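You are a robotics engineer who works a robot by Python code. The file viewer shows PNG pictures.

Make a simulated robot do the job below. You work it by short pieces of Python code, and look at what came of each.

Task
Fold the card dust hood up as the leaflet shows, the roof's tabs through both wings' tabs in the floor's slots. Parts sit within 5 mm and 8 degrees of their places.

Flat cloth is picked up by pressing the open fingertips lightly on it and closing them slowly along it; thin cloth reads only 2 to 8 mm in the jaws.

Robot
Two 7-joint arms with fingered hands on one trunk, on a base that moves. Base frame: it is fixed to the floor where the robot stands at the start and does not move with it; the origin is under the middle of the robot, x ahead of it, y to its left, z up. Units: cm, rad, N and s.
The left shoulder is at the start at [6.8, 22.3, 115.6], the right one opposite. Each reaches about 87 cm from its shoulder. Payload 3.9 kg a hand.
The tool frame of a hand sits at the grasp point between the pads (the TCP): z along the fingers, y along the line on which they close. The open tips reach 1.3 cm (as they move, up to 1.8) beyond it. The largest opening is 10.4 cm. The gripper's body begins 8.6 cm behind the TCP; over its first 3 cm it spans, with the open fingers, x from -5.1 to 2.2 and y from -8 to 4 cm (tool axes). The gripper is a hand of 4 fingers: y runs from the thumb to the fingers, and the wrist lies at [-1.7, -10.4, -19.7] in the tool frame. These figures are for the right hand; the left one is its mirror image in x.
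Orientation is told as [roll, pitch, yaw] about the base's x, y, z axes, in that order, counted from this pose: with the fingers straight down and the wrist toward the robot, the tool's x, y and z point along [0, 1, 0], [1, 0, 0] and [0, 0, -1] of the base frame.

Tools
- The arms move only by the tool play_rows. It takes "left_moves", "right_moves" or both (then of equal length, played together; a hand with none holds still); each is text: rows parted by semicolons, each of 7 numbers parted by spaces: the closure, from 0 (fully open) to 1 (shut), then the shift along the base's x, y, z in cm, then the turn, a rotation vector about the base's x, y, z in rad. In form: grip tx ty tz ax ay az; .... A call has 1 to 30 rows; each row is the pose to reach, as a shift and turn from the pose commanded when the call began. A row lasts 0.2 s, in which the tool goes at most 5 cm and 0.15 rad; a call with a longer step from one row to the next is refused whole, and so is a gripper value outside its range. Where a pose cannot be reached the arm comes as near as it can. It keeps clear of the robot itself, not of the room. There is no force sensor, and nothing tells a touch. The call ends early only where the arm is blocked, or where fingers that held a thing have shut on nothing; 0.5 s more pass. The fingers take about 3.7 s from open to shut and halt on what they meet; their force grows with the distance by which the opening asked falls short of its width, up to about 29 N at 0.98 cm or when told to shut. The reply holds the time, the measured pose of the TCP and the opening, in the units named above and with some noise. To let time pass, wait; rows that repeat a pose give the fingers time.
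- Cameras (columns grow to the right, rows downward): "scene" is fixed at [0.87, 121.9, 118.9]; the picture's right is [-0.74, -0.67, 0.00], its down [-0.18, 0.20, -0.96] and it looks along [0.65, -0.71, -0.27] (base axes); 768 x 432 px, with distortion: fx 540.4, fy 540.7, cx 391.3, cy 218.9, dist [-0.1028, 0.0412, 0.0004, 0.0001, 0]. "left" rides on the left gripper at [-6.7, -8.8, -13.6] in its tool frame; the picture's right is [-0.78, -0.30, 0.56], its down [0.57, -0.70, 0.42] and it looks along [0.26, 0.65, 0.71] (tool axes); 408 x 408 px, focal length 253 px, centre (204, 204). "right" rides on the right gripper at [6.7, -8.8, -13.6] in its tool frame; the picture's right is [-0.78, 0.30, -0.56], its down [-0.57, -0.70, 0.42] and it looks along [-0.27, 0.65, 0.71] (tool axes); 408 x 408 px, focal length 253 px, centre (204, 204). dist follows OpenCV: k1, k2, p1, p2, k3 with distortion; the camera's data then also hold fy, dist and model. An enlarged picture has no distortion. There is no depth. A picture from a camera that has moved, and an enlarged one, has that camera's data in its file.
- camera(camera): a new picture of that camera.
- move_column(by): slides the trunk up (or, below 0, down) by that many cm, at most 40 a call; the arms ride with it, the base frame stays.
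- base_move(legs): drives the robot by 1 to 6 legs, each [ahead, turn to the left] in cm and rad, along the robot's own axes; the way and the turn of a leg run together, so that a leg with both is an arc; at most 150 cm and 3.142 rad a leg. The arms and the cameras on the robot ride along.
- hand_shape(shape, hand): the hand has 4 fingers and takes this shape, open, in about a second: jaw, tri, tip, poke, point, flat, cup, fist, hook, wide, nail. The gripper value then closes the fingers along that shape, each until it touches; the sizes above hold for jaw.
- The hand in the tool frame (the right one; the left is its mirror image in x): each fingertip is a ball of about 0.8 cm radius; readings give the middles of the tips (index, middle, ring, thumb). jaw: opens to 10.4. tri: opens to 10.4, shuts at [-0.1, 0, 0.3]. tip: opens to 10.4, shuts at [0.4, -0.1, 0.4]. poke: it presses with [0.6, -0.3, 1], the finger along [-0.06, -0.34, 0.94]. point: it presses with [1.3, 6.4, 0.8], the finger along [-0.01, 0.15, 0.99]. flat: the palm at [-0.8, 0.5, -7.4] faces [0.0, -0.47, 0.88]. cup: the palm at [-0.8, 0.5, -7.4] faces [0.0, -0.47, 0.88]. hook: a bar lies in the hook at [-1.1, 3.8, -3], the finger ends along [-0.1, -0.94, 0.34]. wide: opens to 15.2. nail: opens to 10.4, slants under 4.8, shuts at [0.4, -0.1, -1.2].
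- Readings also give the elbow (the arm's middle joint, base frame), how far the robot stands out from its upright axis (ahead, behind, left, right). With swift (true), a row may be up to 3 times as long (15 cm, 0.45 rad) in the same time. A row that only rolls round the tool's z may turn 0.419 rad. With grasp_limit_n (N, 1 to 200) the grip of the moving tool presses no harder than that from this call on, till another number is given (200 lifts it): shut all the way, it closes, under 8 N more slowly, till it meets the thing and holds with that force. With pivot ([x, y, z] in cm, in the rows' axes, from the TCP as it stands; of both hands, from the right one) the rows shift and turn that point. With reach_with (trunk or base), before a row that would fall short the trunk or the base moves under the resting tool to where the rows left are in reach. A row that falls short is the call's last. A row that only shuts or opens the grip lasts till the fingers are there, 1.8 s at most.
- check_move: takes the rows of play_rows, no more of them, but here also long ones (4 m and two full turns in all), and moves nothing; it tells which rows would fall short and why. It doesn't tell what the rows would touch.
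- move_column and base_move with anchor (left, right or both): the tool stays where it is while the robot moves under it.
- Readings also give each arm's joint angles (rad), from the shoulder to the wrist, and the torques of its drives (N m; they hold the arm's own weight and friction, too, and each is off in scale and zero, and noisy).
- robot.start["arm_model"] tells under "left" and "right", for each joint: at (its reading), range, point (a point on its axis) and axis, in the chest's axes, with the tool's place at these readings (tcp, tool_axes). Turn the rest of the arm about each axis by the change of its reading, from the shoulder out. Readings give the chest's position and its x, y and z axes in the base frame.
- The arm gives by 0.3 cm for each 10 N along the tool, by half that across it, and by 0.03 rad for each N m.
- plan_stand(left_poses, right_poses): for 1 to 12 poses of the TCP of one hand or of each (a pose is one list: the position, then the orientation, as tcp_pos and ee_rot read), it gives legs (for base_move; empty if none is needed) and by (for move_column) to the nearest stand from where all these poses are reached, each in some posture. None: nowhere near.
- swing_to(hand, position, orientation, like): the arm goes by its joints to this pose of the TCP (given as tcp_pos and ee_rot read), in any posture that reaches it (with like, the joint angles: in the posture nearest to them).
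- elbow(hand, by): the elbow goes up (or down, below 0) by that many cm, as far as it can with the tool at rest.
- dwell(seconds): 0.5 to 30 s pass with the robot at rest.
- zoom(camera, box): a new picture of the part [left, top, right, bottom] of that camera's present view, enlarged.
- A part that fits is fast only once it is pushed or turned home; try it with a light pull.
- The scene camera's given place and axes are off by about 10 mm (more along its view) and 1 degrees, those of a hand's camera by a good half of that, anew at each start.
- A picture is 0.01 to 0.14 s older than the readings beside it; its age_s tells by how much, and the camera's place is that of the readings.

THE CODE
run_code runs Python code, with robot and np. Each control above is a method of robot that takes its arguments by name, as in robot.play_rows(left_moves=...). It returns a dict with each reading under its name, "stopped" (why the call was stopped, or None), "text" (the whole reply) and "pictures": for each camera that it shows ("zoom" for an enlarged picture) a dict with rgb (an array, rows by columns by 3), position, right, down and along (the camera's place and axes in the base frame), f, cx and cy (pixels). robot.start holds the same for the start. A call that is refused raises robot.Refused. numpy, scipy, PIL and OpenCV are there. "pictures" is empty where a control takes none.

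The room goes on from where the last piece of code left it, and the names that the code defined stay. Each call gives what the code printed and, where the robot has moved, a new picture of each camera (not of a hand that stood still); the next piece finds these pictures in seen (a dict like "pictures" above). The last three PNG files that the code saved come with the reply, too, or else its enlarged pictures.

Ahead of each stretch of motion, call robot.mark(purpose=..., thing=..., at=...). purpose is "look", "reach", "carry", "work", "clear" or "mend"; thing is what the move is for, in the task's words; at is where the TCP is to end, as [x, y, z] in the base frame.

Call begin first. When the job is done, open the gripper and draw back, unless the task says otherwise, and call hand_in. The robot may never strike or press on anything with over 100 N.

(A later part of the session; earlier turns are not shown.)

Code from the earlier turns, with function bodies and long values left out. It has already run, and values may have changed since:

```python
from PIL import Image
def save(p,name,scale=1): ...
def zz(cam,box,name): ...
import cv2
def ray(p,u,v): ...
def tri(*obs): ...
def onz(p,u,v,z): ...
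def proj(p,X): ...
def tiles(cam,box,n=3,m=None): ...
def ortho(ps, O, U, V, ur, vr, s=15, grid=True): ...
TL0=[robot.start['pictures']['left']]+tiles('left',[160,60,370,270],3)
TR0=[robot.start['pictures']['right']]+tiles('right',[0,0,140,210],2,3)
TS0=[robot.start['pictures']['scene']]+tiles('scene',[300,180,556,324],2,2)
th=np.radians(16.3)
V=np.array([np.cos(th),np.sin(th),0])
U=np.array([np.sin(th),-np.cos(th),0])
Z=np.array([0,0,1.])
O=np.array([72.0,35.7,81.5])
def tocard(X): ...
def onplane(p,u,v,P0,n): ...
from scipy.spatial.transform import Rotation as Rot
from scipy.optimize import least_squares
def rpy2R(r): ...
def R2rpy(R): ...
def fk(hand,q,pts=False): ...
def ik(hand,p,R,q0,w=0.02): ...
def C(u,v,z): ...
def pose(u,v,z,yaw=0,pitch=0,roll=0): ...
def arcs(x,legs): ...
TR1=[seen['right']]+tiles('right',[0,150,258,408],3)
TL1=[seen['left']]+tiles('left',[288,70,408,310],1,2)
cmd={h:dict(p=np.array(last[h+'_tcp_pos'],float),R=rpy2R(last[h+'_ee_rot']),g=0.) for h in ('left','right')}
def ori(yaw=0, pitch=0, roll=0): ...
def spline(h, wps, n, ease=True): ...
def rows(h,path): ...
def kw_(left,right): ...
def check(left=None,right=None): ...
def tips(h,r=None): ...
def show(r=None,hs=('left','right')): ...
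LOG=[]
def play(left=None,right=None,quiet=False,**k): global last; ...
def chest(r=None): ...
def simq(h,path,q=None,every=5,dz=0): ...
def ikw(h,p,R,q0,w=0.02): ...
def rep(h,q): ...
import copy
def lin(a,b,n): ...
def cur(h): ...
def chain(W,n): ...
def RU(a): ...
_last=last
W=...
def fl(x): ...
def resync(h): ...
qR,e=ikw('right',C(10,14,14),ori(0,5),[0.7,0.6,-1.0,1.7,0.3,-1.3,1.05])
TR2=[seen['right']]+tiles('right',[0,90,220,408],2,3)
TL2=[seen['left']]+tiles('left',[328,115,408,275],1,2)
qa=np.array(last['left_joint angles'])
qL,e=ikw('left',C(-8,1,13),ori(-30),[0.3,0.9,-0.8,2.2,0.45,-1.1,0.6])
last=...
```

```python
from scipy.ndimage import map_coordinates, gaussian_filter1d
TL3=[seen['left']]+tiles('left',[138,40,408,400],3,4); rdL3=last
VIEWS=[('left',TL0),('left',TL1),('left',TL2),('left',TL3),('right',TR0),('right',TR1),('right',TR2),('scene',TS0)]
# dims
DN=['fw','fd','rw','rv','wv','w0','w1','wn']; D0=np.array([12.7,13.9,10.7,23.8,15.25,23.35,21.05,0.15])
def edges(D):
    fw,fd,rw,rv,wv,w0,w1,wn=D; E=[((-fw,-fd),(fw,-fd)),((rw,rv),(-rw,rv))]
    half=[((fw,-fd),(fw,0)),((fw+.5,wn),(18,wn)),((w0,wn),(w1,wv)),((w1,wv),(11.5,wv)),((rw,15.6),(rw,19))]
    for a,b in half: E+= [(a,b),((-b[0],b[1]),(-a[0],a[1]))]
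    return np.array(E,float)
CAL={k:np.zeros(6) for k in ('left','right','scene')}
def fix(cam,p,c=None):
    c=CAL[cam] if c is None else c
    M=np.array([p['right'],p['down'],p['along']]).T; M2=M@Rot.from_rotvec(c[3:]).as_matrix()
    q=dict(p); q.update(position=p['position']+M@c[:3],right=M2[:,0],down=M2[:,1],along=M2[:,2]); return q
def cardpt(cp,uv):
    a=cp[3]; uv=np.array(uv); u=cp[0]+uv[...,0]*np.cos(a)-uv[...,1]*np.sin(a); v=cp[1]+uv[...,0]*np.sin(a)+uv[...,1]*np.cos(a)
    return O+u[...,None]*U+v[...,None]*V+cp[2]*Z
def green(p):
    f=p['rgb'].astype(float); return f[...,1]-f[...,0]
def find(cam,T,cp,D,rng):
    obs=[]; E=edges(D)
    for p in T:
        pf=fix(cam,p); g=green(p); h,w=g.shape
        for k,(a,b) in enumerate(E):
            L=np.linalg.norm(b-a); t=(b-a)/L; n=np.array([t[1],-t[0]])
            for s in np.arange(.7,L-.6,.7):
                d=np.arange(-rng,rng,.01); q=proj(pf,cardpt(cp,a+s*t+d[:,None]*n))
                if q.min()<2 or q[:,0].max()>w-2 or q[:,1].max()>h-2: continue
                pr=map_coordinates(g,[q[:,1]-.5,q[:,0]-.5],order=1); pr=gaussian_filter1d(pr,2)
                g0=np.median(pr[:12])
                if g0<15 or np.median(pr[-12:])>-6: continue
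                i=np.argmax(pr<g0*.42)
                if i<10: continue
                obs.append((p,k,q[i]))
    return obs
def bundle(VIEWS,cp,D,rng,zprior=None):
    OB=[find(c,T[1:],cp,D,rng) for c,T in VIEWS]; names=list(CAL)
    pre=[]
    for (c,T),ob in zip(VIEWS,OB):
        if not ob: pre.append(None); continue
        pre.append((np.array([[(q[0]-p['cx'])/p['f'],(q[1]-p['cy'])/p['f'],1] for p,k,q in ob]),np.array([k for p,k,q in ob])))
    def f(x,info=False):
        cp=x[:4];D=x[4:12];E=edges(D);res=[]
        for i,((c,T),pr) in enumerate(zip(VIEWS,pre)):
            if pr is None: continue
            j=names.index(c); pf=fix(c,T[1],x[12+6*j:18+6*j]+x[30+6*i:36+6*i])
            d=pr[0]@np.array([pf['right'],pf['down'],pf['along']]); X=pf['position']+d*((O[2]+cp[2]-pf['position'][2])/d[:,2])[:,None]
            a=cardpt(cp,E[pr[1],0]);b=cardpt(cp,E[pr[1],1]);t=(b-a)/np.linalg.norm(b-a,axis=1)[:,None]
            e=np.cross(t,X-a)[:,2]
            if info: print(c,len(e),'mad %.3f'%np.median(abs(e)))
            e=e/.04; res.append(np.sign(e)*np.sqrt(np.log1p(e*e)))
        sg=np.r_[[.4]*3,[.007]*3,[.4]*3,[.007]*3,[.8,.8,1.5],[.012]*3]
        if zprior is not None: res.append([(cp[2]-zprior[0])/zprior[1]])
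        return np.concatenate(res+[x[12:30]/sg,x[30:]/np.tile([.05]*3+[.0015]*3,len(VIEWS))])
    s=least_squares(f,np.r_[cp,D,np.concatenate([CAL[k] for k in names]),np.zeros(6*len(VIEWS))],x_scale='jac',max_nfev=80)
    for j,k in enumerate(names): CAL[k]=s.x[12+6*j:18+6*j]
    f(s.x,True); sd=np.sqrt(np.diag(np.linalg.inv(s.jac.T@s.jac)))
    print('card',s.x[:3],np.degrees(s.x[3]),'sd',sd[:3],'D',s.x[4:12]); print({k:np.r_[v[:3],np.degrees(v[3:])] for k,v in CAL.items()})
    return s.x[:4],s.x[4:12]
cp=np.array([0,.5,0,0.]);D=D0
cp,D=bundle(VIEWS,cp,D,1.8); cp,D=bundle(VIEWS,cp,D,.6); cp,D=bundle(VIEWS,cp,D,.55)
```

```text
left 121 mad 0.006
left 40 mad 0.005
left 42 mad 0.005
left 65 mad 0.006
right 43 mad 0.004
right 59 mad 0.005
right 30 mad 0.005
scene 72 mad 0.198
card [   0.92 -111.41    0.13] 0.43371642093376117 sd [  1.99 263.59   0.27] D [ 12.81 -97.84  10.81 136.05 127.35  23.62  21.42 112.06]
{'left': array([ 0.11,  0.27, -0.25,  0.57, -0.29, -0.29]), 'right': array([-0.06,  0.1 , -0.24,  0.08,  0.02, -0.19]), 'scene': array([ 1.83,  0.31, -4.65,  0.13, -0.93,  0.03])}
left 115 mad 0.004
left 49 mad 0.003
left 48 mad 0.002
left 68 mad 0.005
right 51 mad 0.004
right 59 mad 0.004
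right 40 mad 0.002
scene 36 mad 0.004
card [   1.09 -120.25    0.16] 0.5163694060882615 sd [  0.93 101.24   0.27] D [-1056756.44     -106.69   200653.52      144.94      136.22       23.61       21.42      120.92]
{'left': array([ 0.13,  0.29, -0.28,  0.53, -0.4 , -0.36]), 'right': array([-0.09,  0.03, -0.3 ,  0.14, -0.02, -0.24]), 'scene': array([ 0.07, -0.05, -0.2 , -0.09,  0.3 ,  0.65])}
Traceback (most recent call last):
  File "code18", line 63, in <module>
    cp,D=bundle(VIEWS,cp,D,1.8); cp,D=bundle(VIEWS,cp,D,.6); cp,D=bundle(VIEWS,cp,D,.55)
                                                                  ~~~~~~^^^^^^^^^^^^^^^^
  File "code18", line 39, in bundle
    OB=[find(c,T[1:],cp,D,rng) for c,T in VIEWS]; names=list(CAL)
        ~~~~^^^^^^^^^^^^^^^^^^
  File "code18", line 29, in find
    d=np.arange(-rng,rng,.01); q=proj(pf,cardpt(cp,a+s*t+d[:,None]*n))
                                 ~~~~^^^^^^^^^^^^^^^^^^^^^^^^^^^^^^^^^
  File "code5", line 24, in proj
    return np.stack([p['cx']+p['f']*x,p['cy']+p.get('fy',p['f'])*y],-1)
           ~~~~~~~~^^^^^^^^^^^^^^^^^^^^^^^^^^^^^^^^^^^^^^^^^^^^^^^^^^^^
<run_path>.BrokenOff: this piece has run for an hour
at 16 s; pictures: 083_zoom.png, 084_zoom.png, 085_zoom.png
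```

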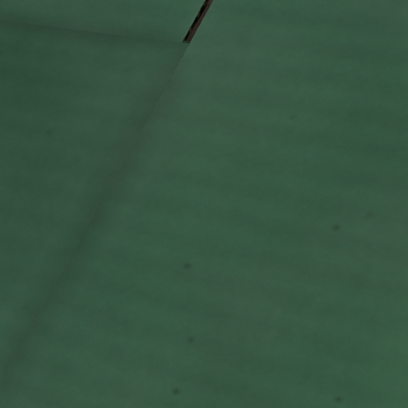

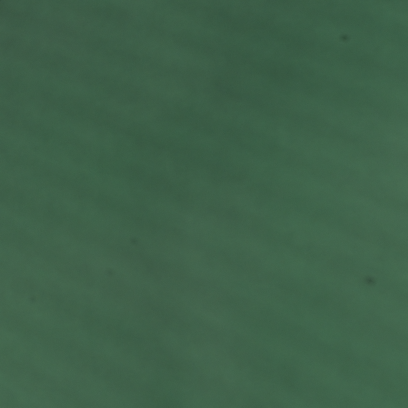

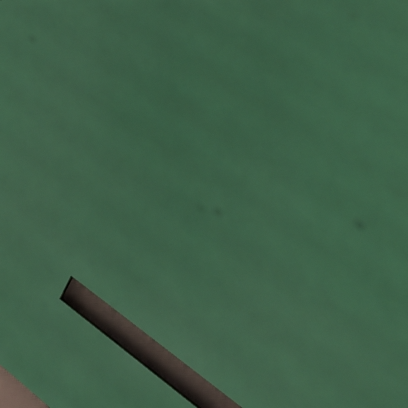

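```python
import time
def bundle(VIEWS,cp,D,rng,zprior=None):
    assert np.abs(D-D0).max()<2
    OB=[find(c,T[1:],cp,D,rng) for c,T in VIEWS]; names=list(CAL)
    pre=[]
    for (c,T),ob in zip(VIEWS,OB):
        if not ob: pre.append(None); continue
        pre.append((np.array([[(q[0]-p['cx'])/p['f'],(q[1]-p['cy'])/p['f'],1] for p,k,q in ob]),np.array([k for p,k,q in ob])))
    def f(x,info=False):
        cp=x[:4];D=x[4:12];E=edges(D);res=[]
        for i,((c,T),pr) in enumerate(zip(VIEWS,pre)):
            if pr is None: continue
            j=names.index(c); pf=fix(c,T[1],x[12+6*j:18+6*j]+x[30+6*i:36+6*i])
            d=pr[0]@np.array([pf['right'],pf['down'],pf['along']]); X=pf['position']+d*((O[2]+cp[2]-pf['position'][2])/d[:,2])[:,None]
            a=cardpt(cp,E[pr[1],0]);b=cardpt(cp,E[pr[1],1]);t=(b-a)/np.linalg.norm(b-a,axis=1)[:,None]
            e=np.cross(t,X-a)[:,2]
            if info: print(c,len(e),'mad %.3f'%np.median(abs(e)))
            e=e/.04; res.append(np.sign(e)*np.sqrt(np.log1p(e*e)))
        sg=np.r_[[.4]*3,[.007]*3,[.4]*3,[.007]*3,[.8,.8,1.5],[.012]*3]
        if zprior is not None: res.append([(cp[2]-zprior[0])/zprior[1]])
        return np.concatenate(res+[(D-D0)/np.r_[[1]*7,.001],x[12:30]/sg,x[30:]/np.tile([.05]*3+[.0015]*3,len(VIEWS))])
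    s=least_squares(f,np.r_[cp,D,np.concatenate([CAL[k] for k in names]),np.zeros(6*len(VIEWS))],x_scale='jac',max_nfev=40)
    for j,k in enumerate(names): CAL[k]=s.x[12+6*j:18+6*j]
    f(s.x,True); sd=np.sqrt(np.diag(np.linalg.inv(s.jac.T@s.jac)))
    print('card',s.x[:3],np.degrees(s.x[3]),'sd',sd[:3],'D',s.x[4:12]); print({k:np.r_[v[:3],np.degrees(v[3:])] for k,v in CAL.items()})
    return s.x[:4],s.x[4:12]
t0=time.time()
cp=np.array([0,.5,0.15,0.008]);D=D0*1.01
cp,D=bundle(VIEWS,cp,D,.8); cp,D=bundle(VIEWS,cp,D,.55); print(time.time()-t0)
a=ortho([fix('left',p) for p in TL3],O+cp[2]*Z,U,V,[-25,27],[-15,27],20); Image.fromarray(a).save('a.png')
```

```text
left 149 mad 0.004
left 51 mad 0.005
left 51 mad 0.004
left 76 mad 0.004
right 62 mad 0.002
right 72 mad 0.004
right 43 mad 0.005
scene 104 mad 0.005
card [0.01 0.45 0.22] 0.5294679875650831 sd [0.18 0.17 0.26] D [12.8  14.08 10.81 24.17 15.46 23.62 21.42  0.15]
{'left': array([ 0.13,  0.31, -0.37,  0.53, -0.4 , -0.37]), 'right': array([-0.09,  0.09, -0.35,  0.17,  0.03, -0.23]), 'scene': array([-0.11,  0.21, -0.62,  0.01,  0.31,  0.73])}
left 154 mad 0.004
left 53 mad 0.005
left 52 mad 0.004
left 81 mad 0.005
right 69 mad 0.003
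right 72 mad 0.004
right 45 mad 0.005
scene 121 mad 0.004
card [0.01 0.44 0.22] 0.5330891051157601 sd [0.18 0.17 0.26] D [12.8  14.08 10.81 24.18 15.47 23.62 21.43  0.15]
{'left': array([ 0.15,  0.31, -0.38,  0.54, -0.42, -0.38]), 'right': array([-0.1 ,  0.09, -0.36,  0.18,  0.05, -0.23]), 'scene': array([-0.09,  0.2 , -0.66,  0.  ,  0.3 ,  0.73])}
2.3814942836761475
at 16 s; pictures: a.png
```

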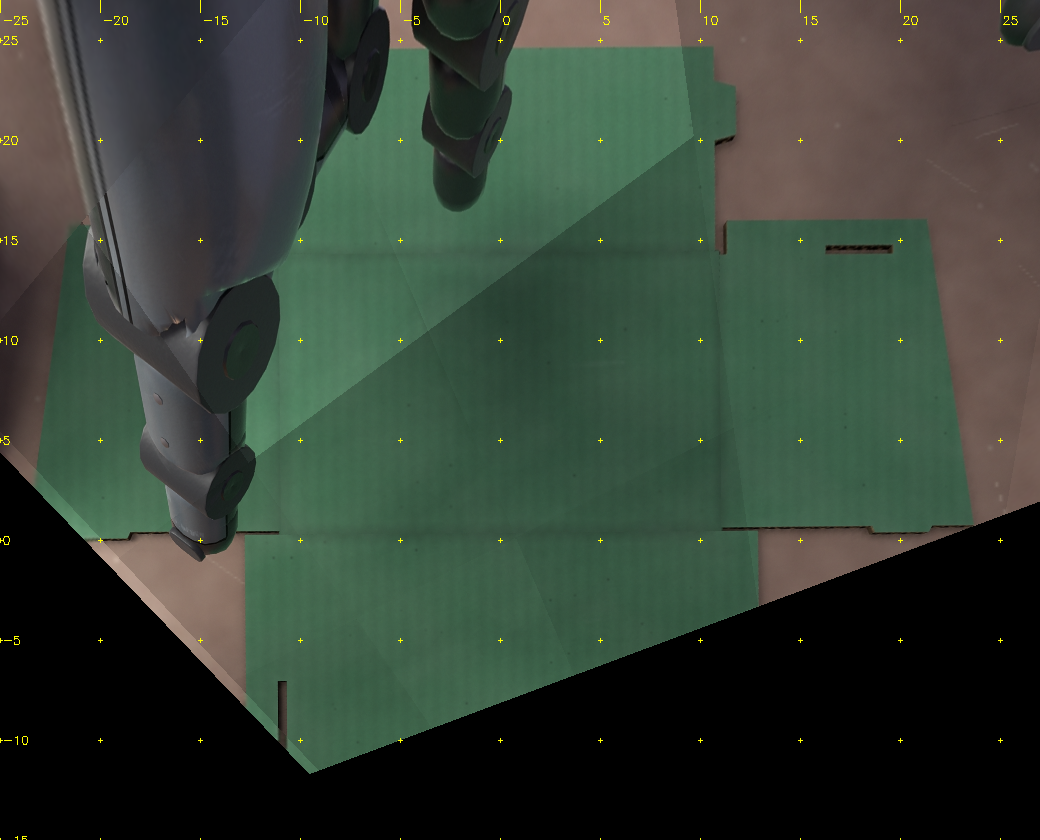

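```python
robot.mark(purpose='reach',thing='card dust hood',at=fl(C(-5,6,2.2)))
pl=spline('left',[(C(-5,6,2.2),ori(-30),.4)],12)
pr=spline('right',[(C(11,19.5,5),ori(0,5),.62)],12)
check(pl,pr); play(pl,pr)
zs1=zz('scene',[320,160,448,232],'a.png')
```

```text
every row is in reach
left fingertips at the last pose, as now bent (base frame): [[81.7, 39.6, 83.5], [76.2, 43.3, 88.3], [76.4, 45.2, 89.1], [70.5, 43.5, 83.7]]
right fingertips at the last pose, as now bent (base frame): [[99.0, 33.4, 85.7], [94.2, 29.6, 91.1], [94.4, 27.7, 91.9], [88.1, 29.0, 86.9]]
NOTE ["left joints allow a turn about the tool's z of: [2.618, -1.745]", "right joints allow a turn about the tool's z of: [1.222, -1.396]"]
t 19.5 stopped None chest z 130.52
left tcp [-4.73  5.97  2.12] cmd [-5.   6.   2.2] ypr [-30.05   0.11  -0.29] rot err [-0.25  0.18 -0.05] w 6.49 g 0.4
   tips [[-0.94, 3.18, -0.17], [1.15, -0.36, -4.71], [3.0, -0.74, -5.52], [0.03, -3.41, -0.14]] index [-2.32  8.25  2.29] thumb [-6.46  3.03  2.27]
   q [0.257, 0.695, -0.909, 1.847, 0.288, -0.867, 0.579] tau [10.94, 2.36, 5.46, 6.49, -1.23, 0.78, 0.04] elbow [-34.64 -27.72  26.69]
right tcp [10.93 19.44  4.93] cmd [11.  19.5  5. ] ypr [ 0.09  4.76 -0.23] rot err [-0.15 -0.3   0.11] w 3.97 g 0.62
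   tips [[1.02, 2.69, -1.25], [-1.07, -0.24, -4.61], [-3.03, -0.67, -5.45], [0.08, -2.73, -1.34]] index [ 9.9  22.23  5.95] thumb [10.85 16.84  6.49]
   q [0.71, 0.445, -1.014, 1.342, 0.356, -1.082, 1.042] tau [15.55, 2.13, 6.47, 6.33, -1.05, 0.39, -0.19] elbow [ 34.01 -16.62  29.74]
at 19 s; pictures: scene, right, left, a.png
```

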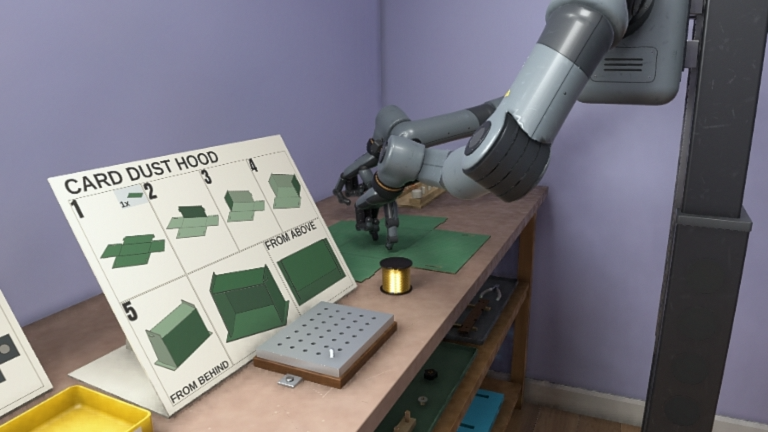

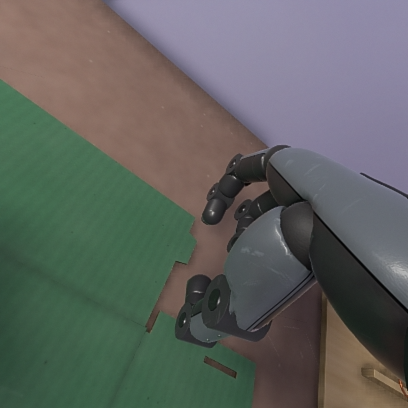

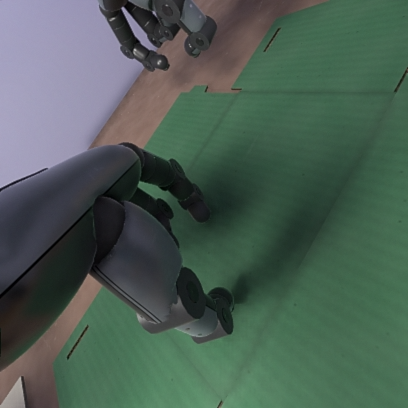

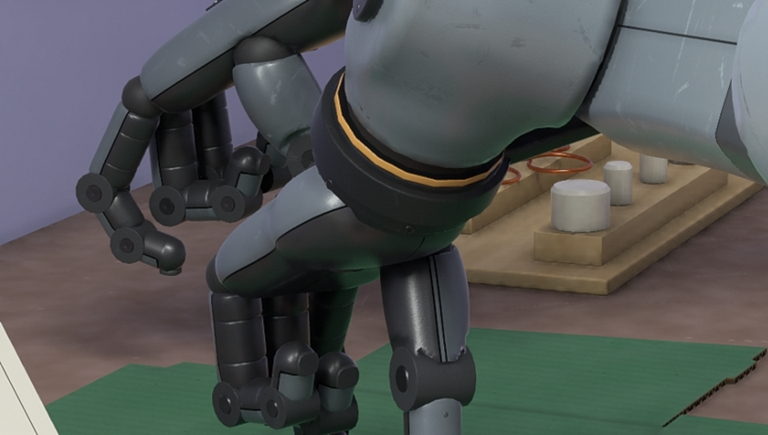

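```python
TL4=[seen['left']]+tiles('left',[170,0,408,160],3,2)+tiles('left',[30,290,148,408],1,1); TR4=[seen['right']]+tiles('right',[0,75,270,408],3,4); rd4=last
VIEWS+= [('left',TL4),('right',TR4)]
cp,D=bundle(VIEWS,cp,D,.55)
def zat(cam,X,half,name=None,sc=1,marks=None):
    p=robot.camera(camera=cam)['pictures'][cam]; q=proj(fix(cam,p),X); h,w=p['rgb'].shape[:2]
    hx=half*w/h; x=np.clip(q[0],hx,w-hx); y=np.clip(q[1],half,h-half)
    z=fix(cam,robot.zoom(camera=cam,box=[int(x-hx),int(y-half),int(x+hx),int(y+half)])['pictures']['zoom'])
    if name:
        im=cv2.resize(z['rgb'].astype(np.uint8),None,fx=sc,fy=sc,interpolation=cv2.INTER_CUBIC)
        im=(255*(im/255.)**.75).astype(np.uint8)
        for m in (marks if marks is not None else []):
            q=proj(z,m)*sc; cv2.drawMarker(im,(int(q[0]),int(q[1])),(255,0,0),cv2.MARKER_CROSS,9,1)
        Image.fromarray(im).save(name)
    return z
T=tips('right')
z1=zat('scene',T[0],16,'a.png',1.3,[T[0]]); z2=zat('left',T[0],24,'b.png',2,[T[0],T[3]]); z3=zat('right',T[0],30,'c.png',2,[T[0]])
for z,sc in ((z1,1.3),(z2,2),(z3,2)): print('px/cm',sc*z['f']/((T[0]-z['position'])@z['along']))
```

```text
left 154 mad 0.004
left 53 mad 0.003
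left 52 mad 0.006
left 81 mad 0.005
right 70 mad 0.005
right 72 mad 0.005
right 46 mad 0.002
scene 121 mad 0.005
left 39 mad 0.003
right 37 mad 0.004
card [0.02 0.42 0.31] 0.5375411286338128 sd [0.15 0.15 0.26] D [12.79 14.06 10.8  24.14 15.44 23.59 21.4   0.15]
{'left': array([ 0.13,  0.26, -0.4 ,  0.53, -0.38, -0.39]), 'right': array([-0.09,  0.05, -0.37,  0.16,  0.04, -0.22]), 'scene': array([-0.06,  0.13, -0.52,  0.01,  0.3 ,  0.72])}
px/cm 70.1928185570061
px/cm 154.96128291694552
px/cm 188.85179539952557
at 19 s; pictures: a.png, b.png, c.png
```

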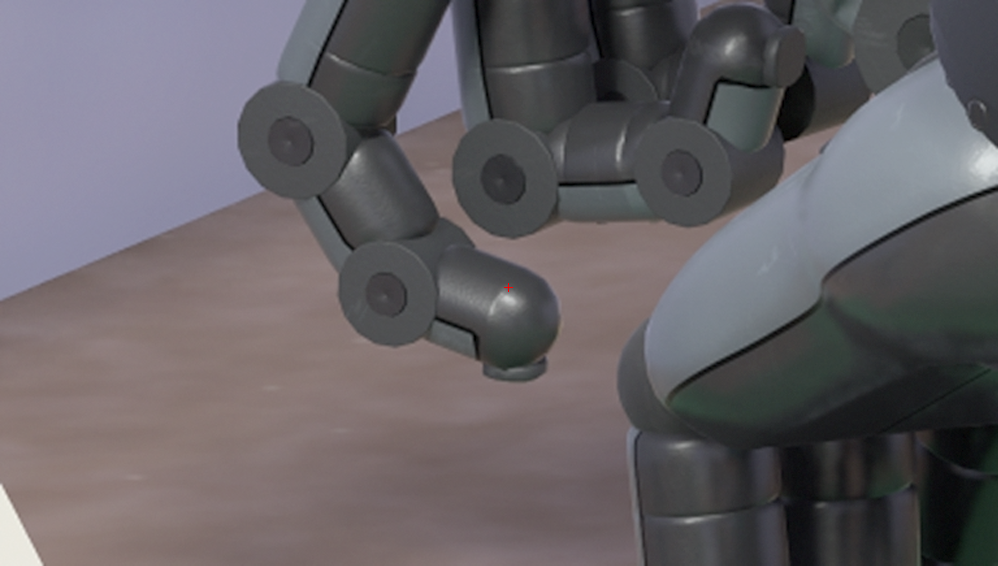

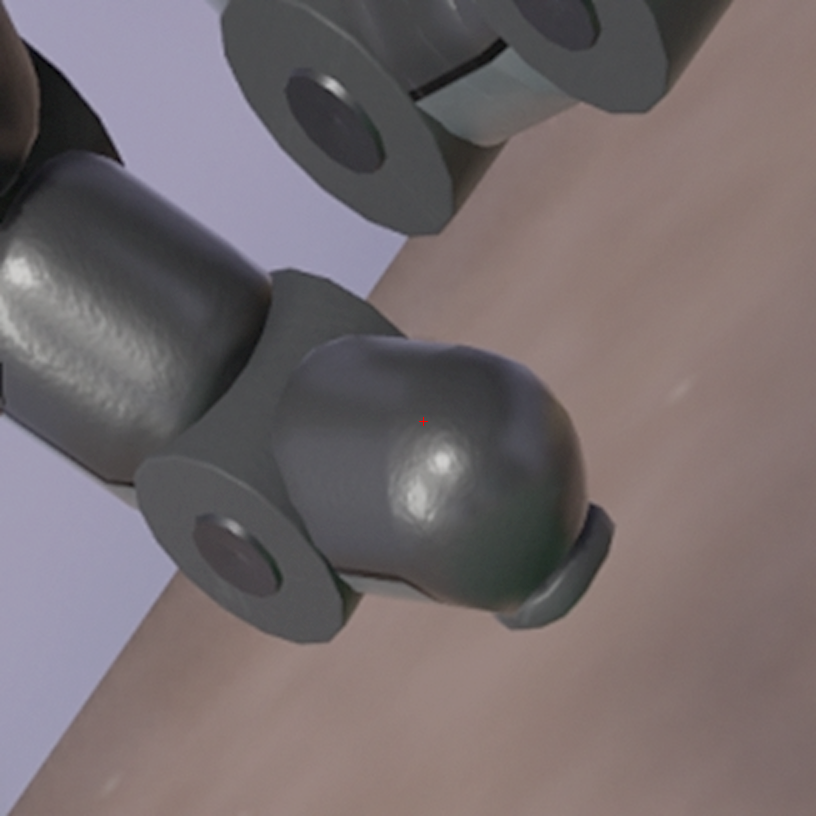

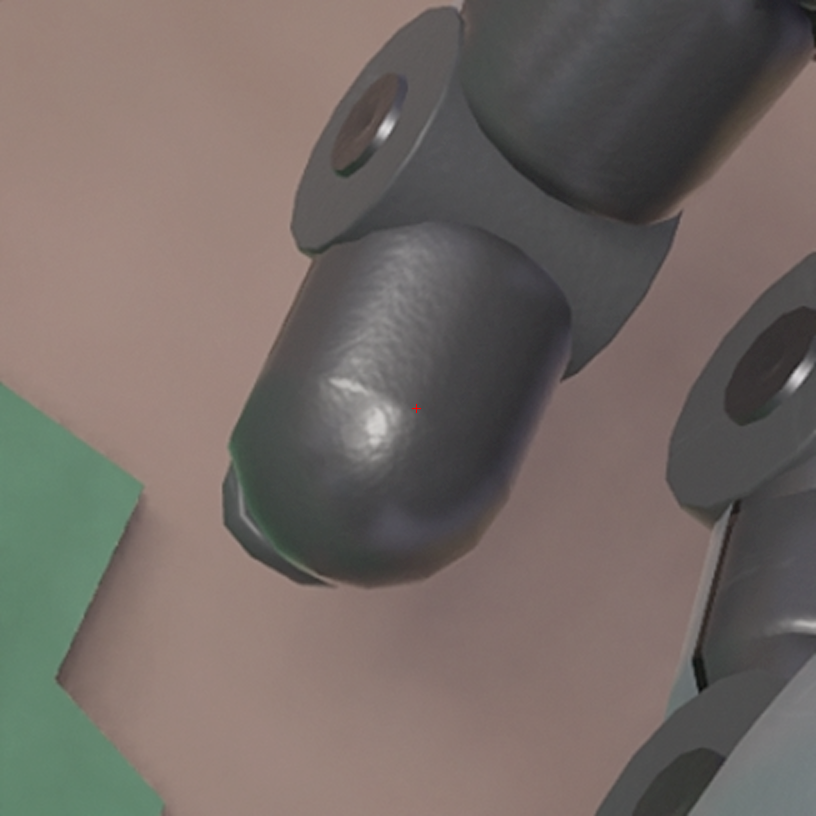

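```python
def rd(n=6):
    # averaged readings, without motion
    out=[robot.camera(camera='scene') for i in range(n)]
    return out
r=robot.camera(camera='left'); print([k for k in r.keys()])
robot.mark(purpose='reach',thing='card dust hood',at=fl(C(-5,6,0.85)))
play(spline('left',[(C(-5,6,0.85),ori(-30),.4)],5))
```

```text
['stopped', 'text', 'taken', 'pictures']
NOTE ["left joints allow a turn about the tool's z of: [2.443, -1.745]"]
t 21.0 stopped None chest z 130.65
left tcp [-4.74  5.91  1.67] cmd [-5.    6.    0.85] ypr [-30.05   0.4   -0.46] rot err [-0.35  0.5  -0.05] w 6.6 g 0.4
   tips [[-0.87, 2.57, -0.17], [1.05, -0.17, -5.73], [2.96, -0.56, -6.29], [-0.1, -2.69, -0.18]] index [-2.7   7.7   1.83] thumb [-6.    3.53  1.87]
   q [0.26, 0.686, -0.915, 1.824, 0.295, -0.857, 0.572] tau [8.22, 3.56, 3.04, 2.78, -0.41, 0.37, -0.13] elbow [-34.46 -27.68  26.52]
right tcp [10.91 19.63  5.03] cmd [11.  19.5  5. ] ypr [ 0.09  4.47 -0.17] rot err [-0.01 -0.56  0.1 ] w 3.97 g 0.62
   tips [[1.02, 2.69, -1.25], [-1.07, -0.24, -4.61], [-3.03, -0.67, -5.45], [0.08, -2.73, -1.34]] index [ 9.88 22.41  6.06] thumb [10.83 17.01  6.58]
   q [0.71, 0.445, -1.014, 1.342, 0.356, -1.082, 1.042] tau [15.79, 1.38, 6.8, 5.89, -1.09, 0.41, -0.16] elbow [ 34.01 -16.62  29.74]
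at 21 s; pictures: scene, left
```

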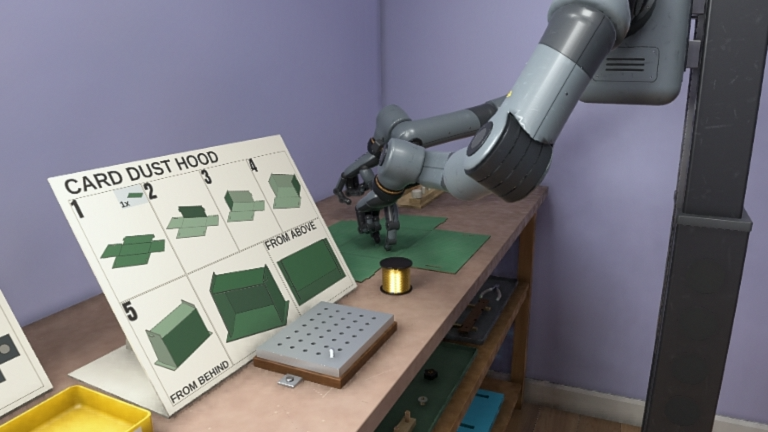

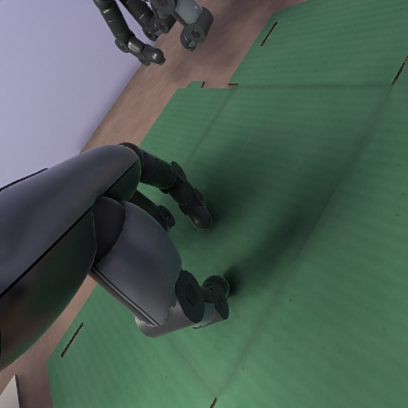

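```python
T=tips('left')
z1=zat('scene',(T[0]+T[3])/2+[0,0,1],22,'a.png',1.3,[T[0],T[3]]); z2=zat('left',T[0],34,'b.png',2,[T[0],T[3]]); z3=zat('left',T[3],40,'c.png',2,[T[3]])
for z,sc in ((z1,1.3),(z2,2),(z3,2)): print('px/cm',sc*z['f']/((T[0]-z['position'])@z['along']))
def jac(h,r):
    q=np.array(r[h+'_joint angles']); c,A=chest(r); p0,R0_=fk(h,q); J=[]
    for i in range(7):
        d=np.zeros(7); d[i]=1e-5; p,R=fk(h,q+d); J.append(np.r_[A.T@(p-p0)/1e-5/100,A.T@Rot.from_matrix(R@R0_.T).as_rotvec()/1e-5])
    return np.array(J)
def force(h,r0,r1):
    J=jac(h,r1)[:,:3]; d=np.array(r0[h+'_joint torques'])-np.array(r1[h+'_joint torques']); w=1/np.array([.7,.7,.45,.45,.12,.12,.1])
    F=np.linalg.lstsq(J*w[:,None],d*w,rcond=None)[0]; return np.array([F@U,F@V,F@Z])
print(force('left',LOG[-2],LOG[-1]))
```

```text
px/cm 58.29708209097612
px/cm 160.4128504733756
px/cm 136.35567728442243
[-2.16 -3.77 12.26]
at 21 s; pictures: a.png, b.png, c.png
```

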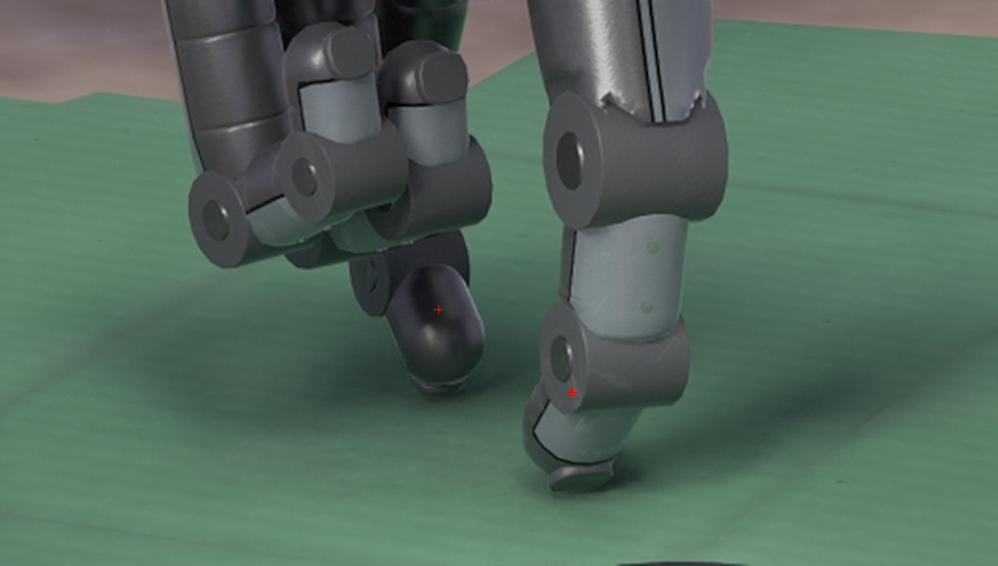

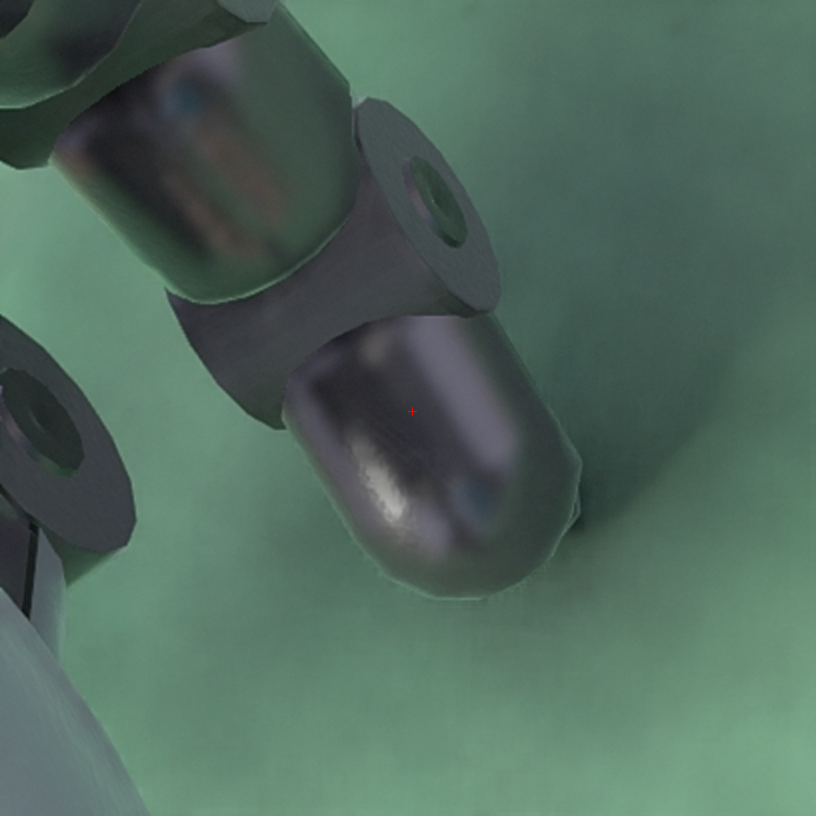

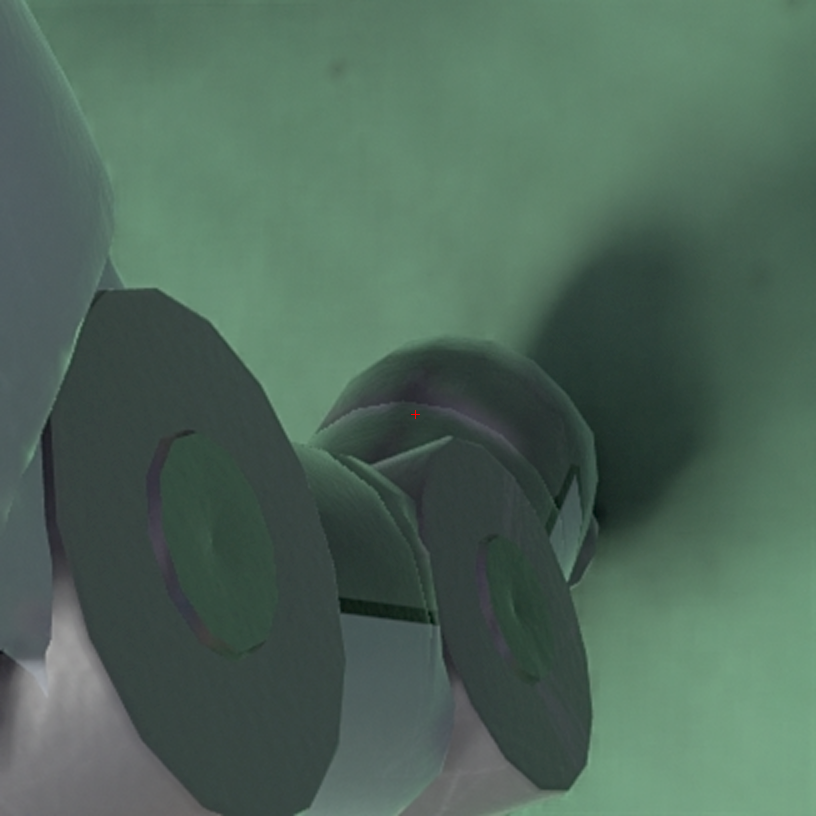

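```python
X,e=tri((z1,441/1.3,343/1.3),(z2,465/2,482/2)); print('left index ball',tocard(X),e,'reported',tocard(T[0]))
print('left nail contact (scene ray on card top)',tocard(onz(z1,438/1.3,392/1.3,O[2]+cp[2])),tocard(onz(z1,572/1.3,488/1.3,O[2]+cp[2])))
T=tips('right')
z1=zat('scene',T[0],16,'a.png',1.3,[T[0]]); z2=zat('left',T[0],34,'b.png',2,[T[0],T[3]]); z3=zat('right',T[0],34,'c.png',2,[T[0]])
for z,sc in ((z1,1.3),(z2,2),(z3,2)): print('px/cm',sc*z['f']/((T[0]-z['position'])@z['along']),proj(z,T[0])*sc)
```

```text
left index ball [-2.89  7.55  1.28] [0.03, 0.03] reported [-2.7   7.7   1.83]
left nail contact (scene ray on card top) [-2.65  7.77  0.31] [-6.28  3.44  0.31]
px/cm 70.1783029983423 [515.01 297.19]
px/cm 110.70736016196302 [419.98 418.14]
px/cm 164.888877492981 [416.24 407.98]
at 21 s; pictures: a.png, b.png, c.png
```

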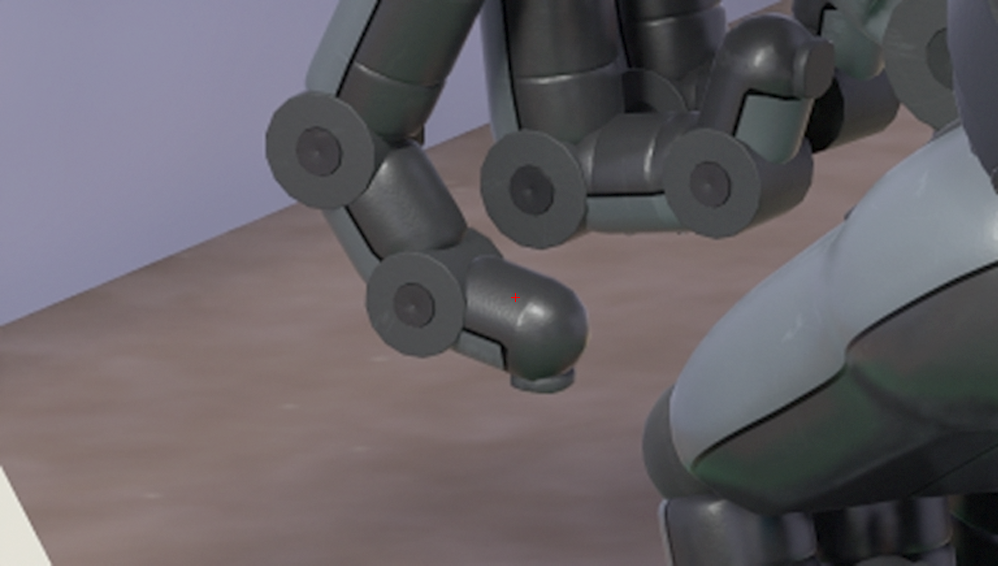

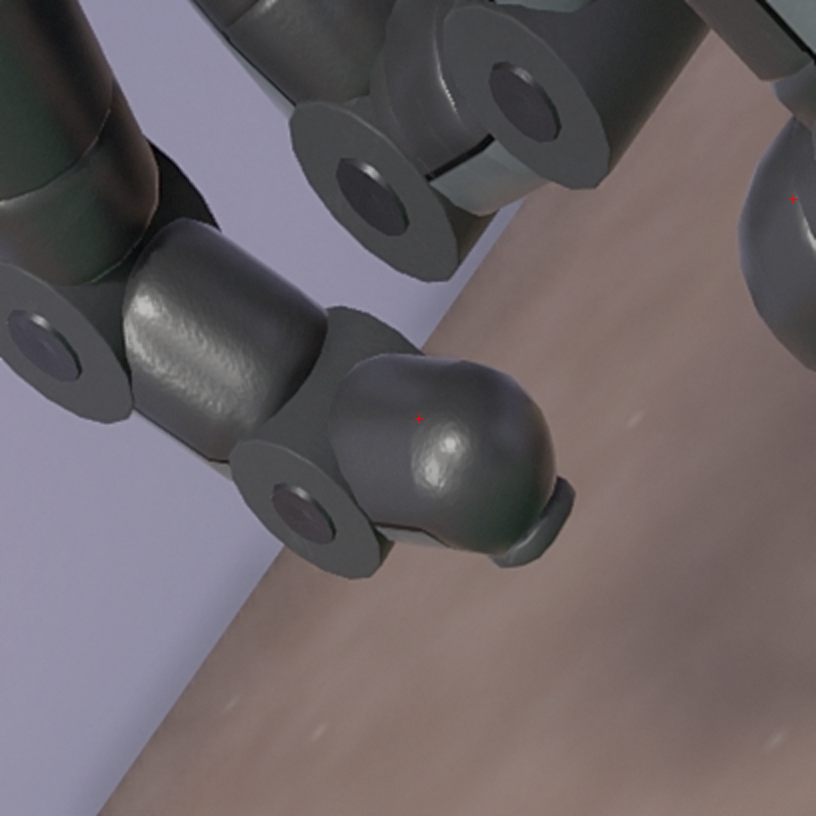

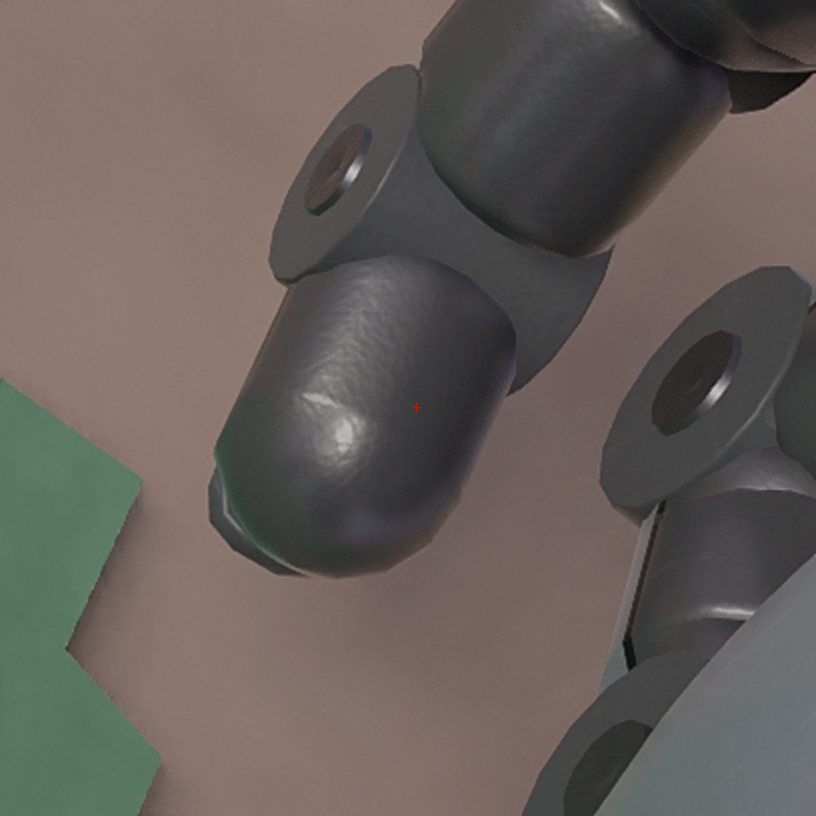

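```python
Xb,e=tri((z1,533/1.3,323/1.3),(z2,456/2,457/2),(z3,340/2,453/2)); print('right index ball',tocard(Xb),e,'reported',tocard(T[0]))
Xn,e=tri((z1,561/1.3,381/1.3),(z2,551/2,530/2),(z3,243/2,543/2)); print('nail front',tocard(Xn),e)
MR={'right':np.array([[-0.7763,0.2956,-0.5568],[-0.5718,-0.702,0.4245],[-0.2653,0.648,0.714]]).T,'left':np.array([[-0.7763,-0.2956,0.5568],[0.5718,-0.702,0.4245],[0.2653,0.648,0.714]]).T}
MP={'right':np.array([6.7,-8.83,-13.63]),'left':np.array([-6.7,-8.83,-13.63])}
def toolcam(h,p=None):
    p=p or robot.camera(camera=h)['pictures'][h]
    R=np.array([p['right'],p['down'],p['along']]).T@MR[h].T; R=Rot.from_matrix(R).as_matrix(); return p['position']-R@MP[h],R
def ypr(R): e=np.degrees(R2rpy(R)); return np.array([e[2]-np.degrees(th),e[1],e[0]])
for h in ('left','right'):
    for i in range(3):
        p,R=toolcam(h); print(h,tocard(p),ypr(R))
    rep(h,np.array(last[h+'_joint angles']))
p,R=toolcam('right',None); print('ball in tool',R.T@(Xb-p),'nail',R.T@(Xn-p))
save(z1,'a.png',.3)
```

```text
right index ball [ 9.69 22.01  5.76] [0.01, 0.03, 0.02] reported [ 9.88 22.41  6.06]
nail front [ 9.72 21.61  4.91] [0.03, 0.08, 0.08]
left [-4.9   5.85  1.57] [-30.14   0.31  -0.43]
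left [-4.9   5.85  1.57] [-30.14   0.31  -0.43]
left [-4.9   5.85  1.57] [-30.14   0.31  -0.43]
left [ 0.26  0.69 -0.92  1.82  0.29 -0.86  0.57] tcp [-4.71  5.7   1.64] ypr [-30.06   0.43  -0.45] elbow [-34.49 -27.98  26.72] wrist [-11.45  -2.3   21.36]
right [10.75 19.53  5.2 ] [ 0.25  4.49 -0.07]
right [10.75 19.53  5.2 ] [ 0.25  4.49 -0.07]
right [10.75 19.53  5.2 ] [ 0.25  4.49 -0.07]
right [ 0.71  0.45 -1.01  1.34  0.36 -1.08  1.04] tcp [11.07 19.27  5.23] ypr [ 0.15  4.51 -0.21] elbow [ 33.99 -16.94  30.18] wrist [12.7  10.4  25.65]
ball in tool [ 1.05  2.43 -0.76] nail [1.02 2.1  0.12]
at 21 s; pictures: a.png
```

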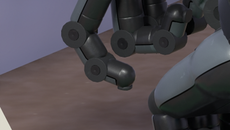

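```python
def play(left=None,right=None,quiet=False,**k):
    global last
    r=robot.play_rows(**kw_(left,right),**k); last=r; LOG.append(r)
    for h,pa in (('left',left),('right',right)):
        if pa is not None: cmd[h]=dict(p=np.array(pa[-1][0]),R=np.array(pa[-1][1]),g=float(pa[-1][2]))
    extra=[l for l in r['text'].split('\n') if l.split(':')[0] not in robot.start and 'allow a turn' not in l]
    if extra: print('NOTE',extra)
    if not quiet or r['stopped']: show(r)
    for h in ('left','right'):
        p,R=toolcam(h); print(h,'by camera',tocard(p),ypr(R))
    return r
robot.mark(purpose='carry',thing='card dust hood',at=fl(C(1,3,1.1)))
play(spline('left',[(C(1,3,1.1),ori(-30),.4)],10))
TL5=[robot.camera(camera='left')['pictures']['left']]+tiles('left',[170,0,408,160],3,2)+tiles('left',[30,290,148,408],1,1)
TR5=[robot.camera(camera='right')['pictures']['right']]+tiles('right',[0,75,270,408],3,4)
a=ortho([fix('left',p) for p in TL5],O+cp[2]*Z,U,V,[-25,35],[-18,27],16); Image.fromarray(a).save('a.png')
a=ortho([fix('right',p) for p in TR5],O+cp[2]*Z,U,V,[-15,35],[0,30],16); Image.fromarray(a).save('b.png')
```

```text
t 23.5 stopped None chest z 130.45
left tcp [1.19 3.15 1.4 ] cmd [1.  3.  1.1] ypr [-30.11  -0.06  -0.29] rot err [-0.29  0.01 -0.11] w 6.24 g 0.4
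   tips [[-1.05, 3.02, -0.33], [1.12, -0.26, -5.62], [3.02, -0.44, -6.35], [0.12, -3.29, -0.4]] index [3.61 5.24 1.74] thumb [-0.56  0.37  1.8 ]
   q [0.23, 0.552, -0.972, 1.829, 0.122, -0.937, 0.649] tau [7.49, 0.43, 2.17, 5.38, -0.21, 0.2, -0.02] elbow [-31.51 -28.56  24.38]
right tcp [10.97 19.59  5.12] cmd [11.  19.5  5. ] ypr [ 0.09  4.58 -0.17] rot err [-0.05 -0.45  0.1 ] w 3.97 g 0.62
   tips [[1.02, 2.69, -1.25], [-1.07, -0.24, -4.61], [-3.03, -0.67, -5.45], [0.08, -2.73, -1.34]] index [ 9.94 22.37  6.15] thumb [10.89 16.97  6.67]
   q [0.71, 0.445, -1.014, 1.344, 0.356, -1.082, 1.042] tau [15.65, 2.15, 6.62, 5.78, -1.1, 0.37, -0.11] elbow [ 34.01 -16.62  29.74]
left by camera [1.04 2.99 1.48] [-30.2   -0.07  -0.26]
right by camera [11.02 19.6   5.15] [ 0.14  4.53 -0.2 ]
at 23 s; pictures: scene, left, a.png, b.png
```

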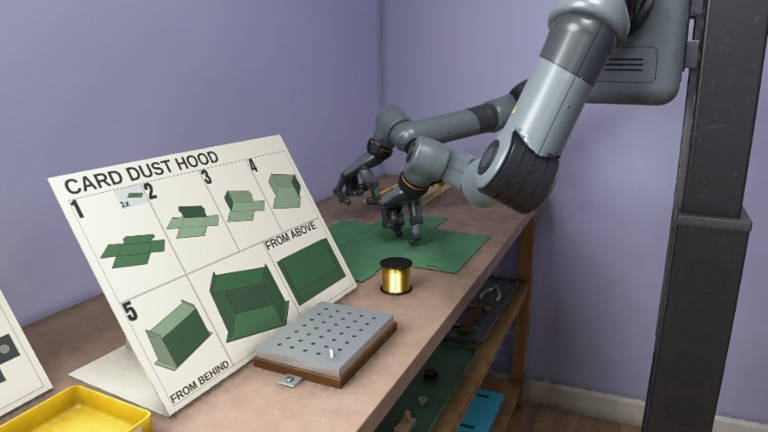

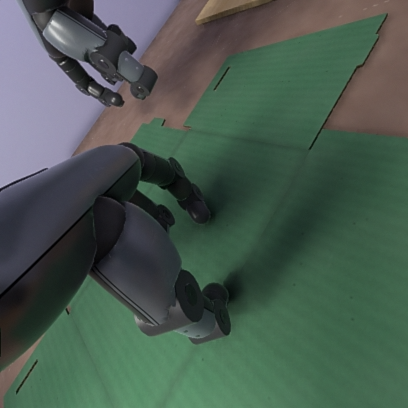

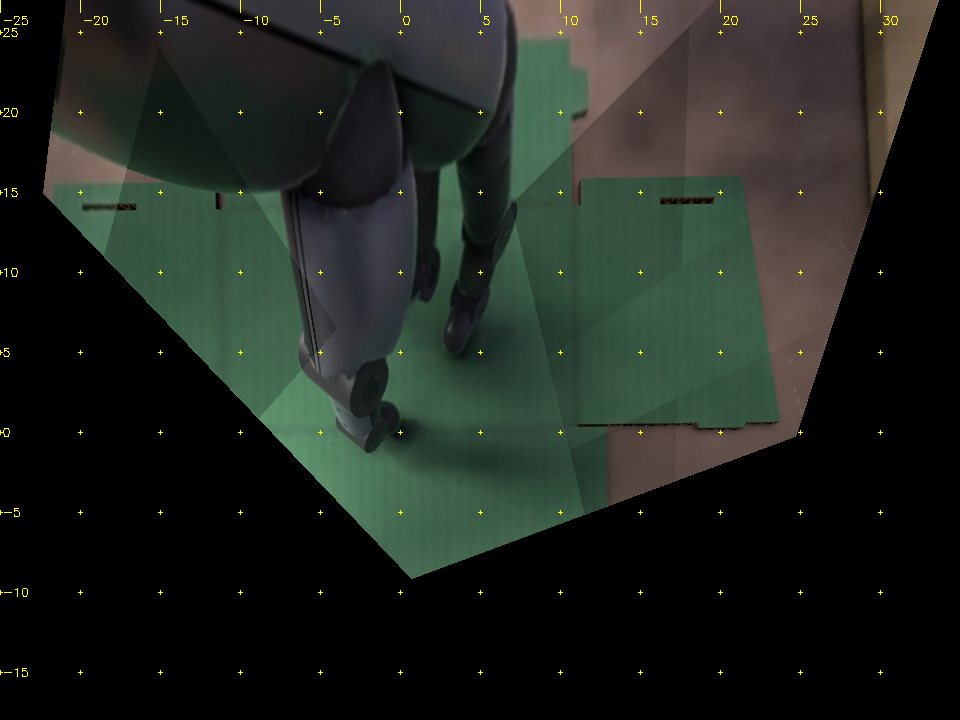

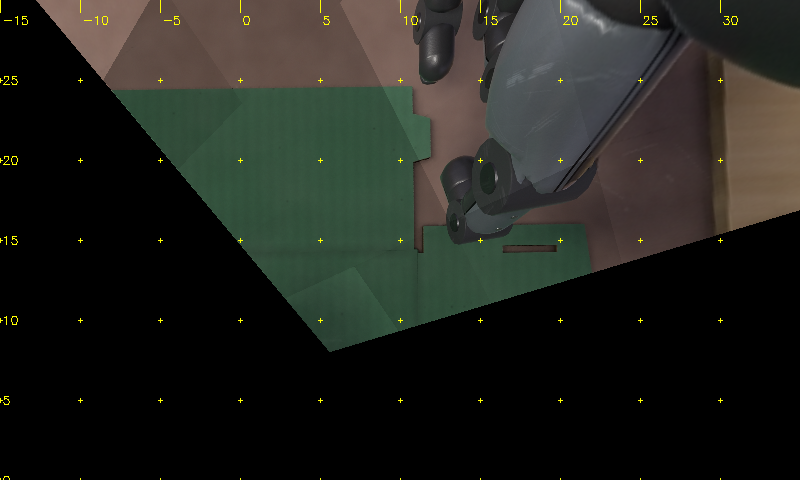

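```python
NI={'right':np.array([1.02,2.1,0.2])}
def at(pt_tool,X,R,g): return (np.array(X)-R@pt_tool,R,g)
Rr=ori(0,10)
w1=at(NI['right'],C(7.3,25.3,2),Rr,.62); w2=at(NI['right'],C(7,25.4,-0.1),Rr,.62)
robot.mark(purpose='reach',thing='roof',at=fl(w2[0]))
pr=spline('right',[w1,w2],11); pl=spline('left',[(C(1,3,0.85),ori(-30),.4)],11)
check(pl,pr); play(pl,pr); print(force('right',LOG[-2],LOG[-1]))
X=C(7,25,.5)
z1=zat('scene',X,36,'a.png',1.3); z2=zat('left',X,34,'b.png',2); z3=zat('right',X,34,'c.png',2)
```

```text
every row is in reach
left fingertips at the last pose, as now bent (base frame): [[77.9, 33.8, 82.7], [75.1, 36.7, 88.0], [75.4, 38.6, 88.7], [72.1, 36.4, 82.8]]
right fingertips at the last pose, as now bent (base frame): [[99.2, 36.4, 82.7], [97.5, 33.7, 86.5], [97.8, 31.8, 87.4], [94.2, 34.0, 83.7]]
t 26.1 stopped None chest z 130.46
left tcp [1.23 3.09 1.44] cmd [1.   3.   0.85] ypr [-30.11   0.    -0.4 ] rot err [-0.39  0.1  -0.11] w 6.12 g 0.4
   tips [[-0.98, 3.59, -0.17], [1.12, -0.4, -4.63], [2.93, -0.7, -5.56], [0.06, -3.7, -0.44]] index [3.87 5.7  1.62] thumb [-0.68 -0.08  1.88]
   q [0.229, 0.552, -0.97, 1.831, 0.124, -0.937, 0.649] tau [5.84, 2.05, 1.84, 3.86, -0.23, -0.17, -0.09] elbow [-31.51 -28.56  24.38]
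right tcp [ 7.93 23.47  0.55] cmd [ 8.02 23.37  0.46] ypr [ 0.14  9.57 -0.11] rot err [ 0.01 -0.45  0.16] w 3.97 g 0.62
   tips [[1.02, 2.68, -1.18], [-1.07, -0.24, -4.61], [-3.03, -0.67, -5.45], [0.08, -2.73, -1.34]] index [ 6.9  26.3   1.27] thumb [ 7.85 21.    2.32]
   q [0.892, 0.169, -1.054, 0.785, 0.522, -0.913, 0.906] tau [16.42, 0.82, 3.86, 4.87, -0.93, 0.53, -0.1] elbow [ 25.08 -13.53  32.1 ]
left by camera [1.06 2.92 1.51] [-30.15  -0.03  -0.35]
right by camera [ 8.02 23.48  0.63] [ 0.21  9.54 -0.27]
[ 1.07 -1.69  3.8 ]
at 26 s; pictures: scene, right, a.png, b.png, c.png
```

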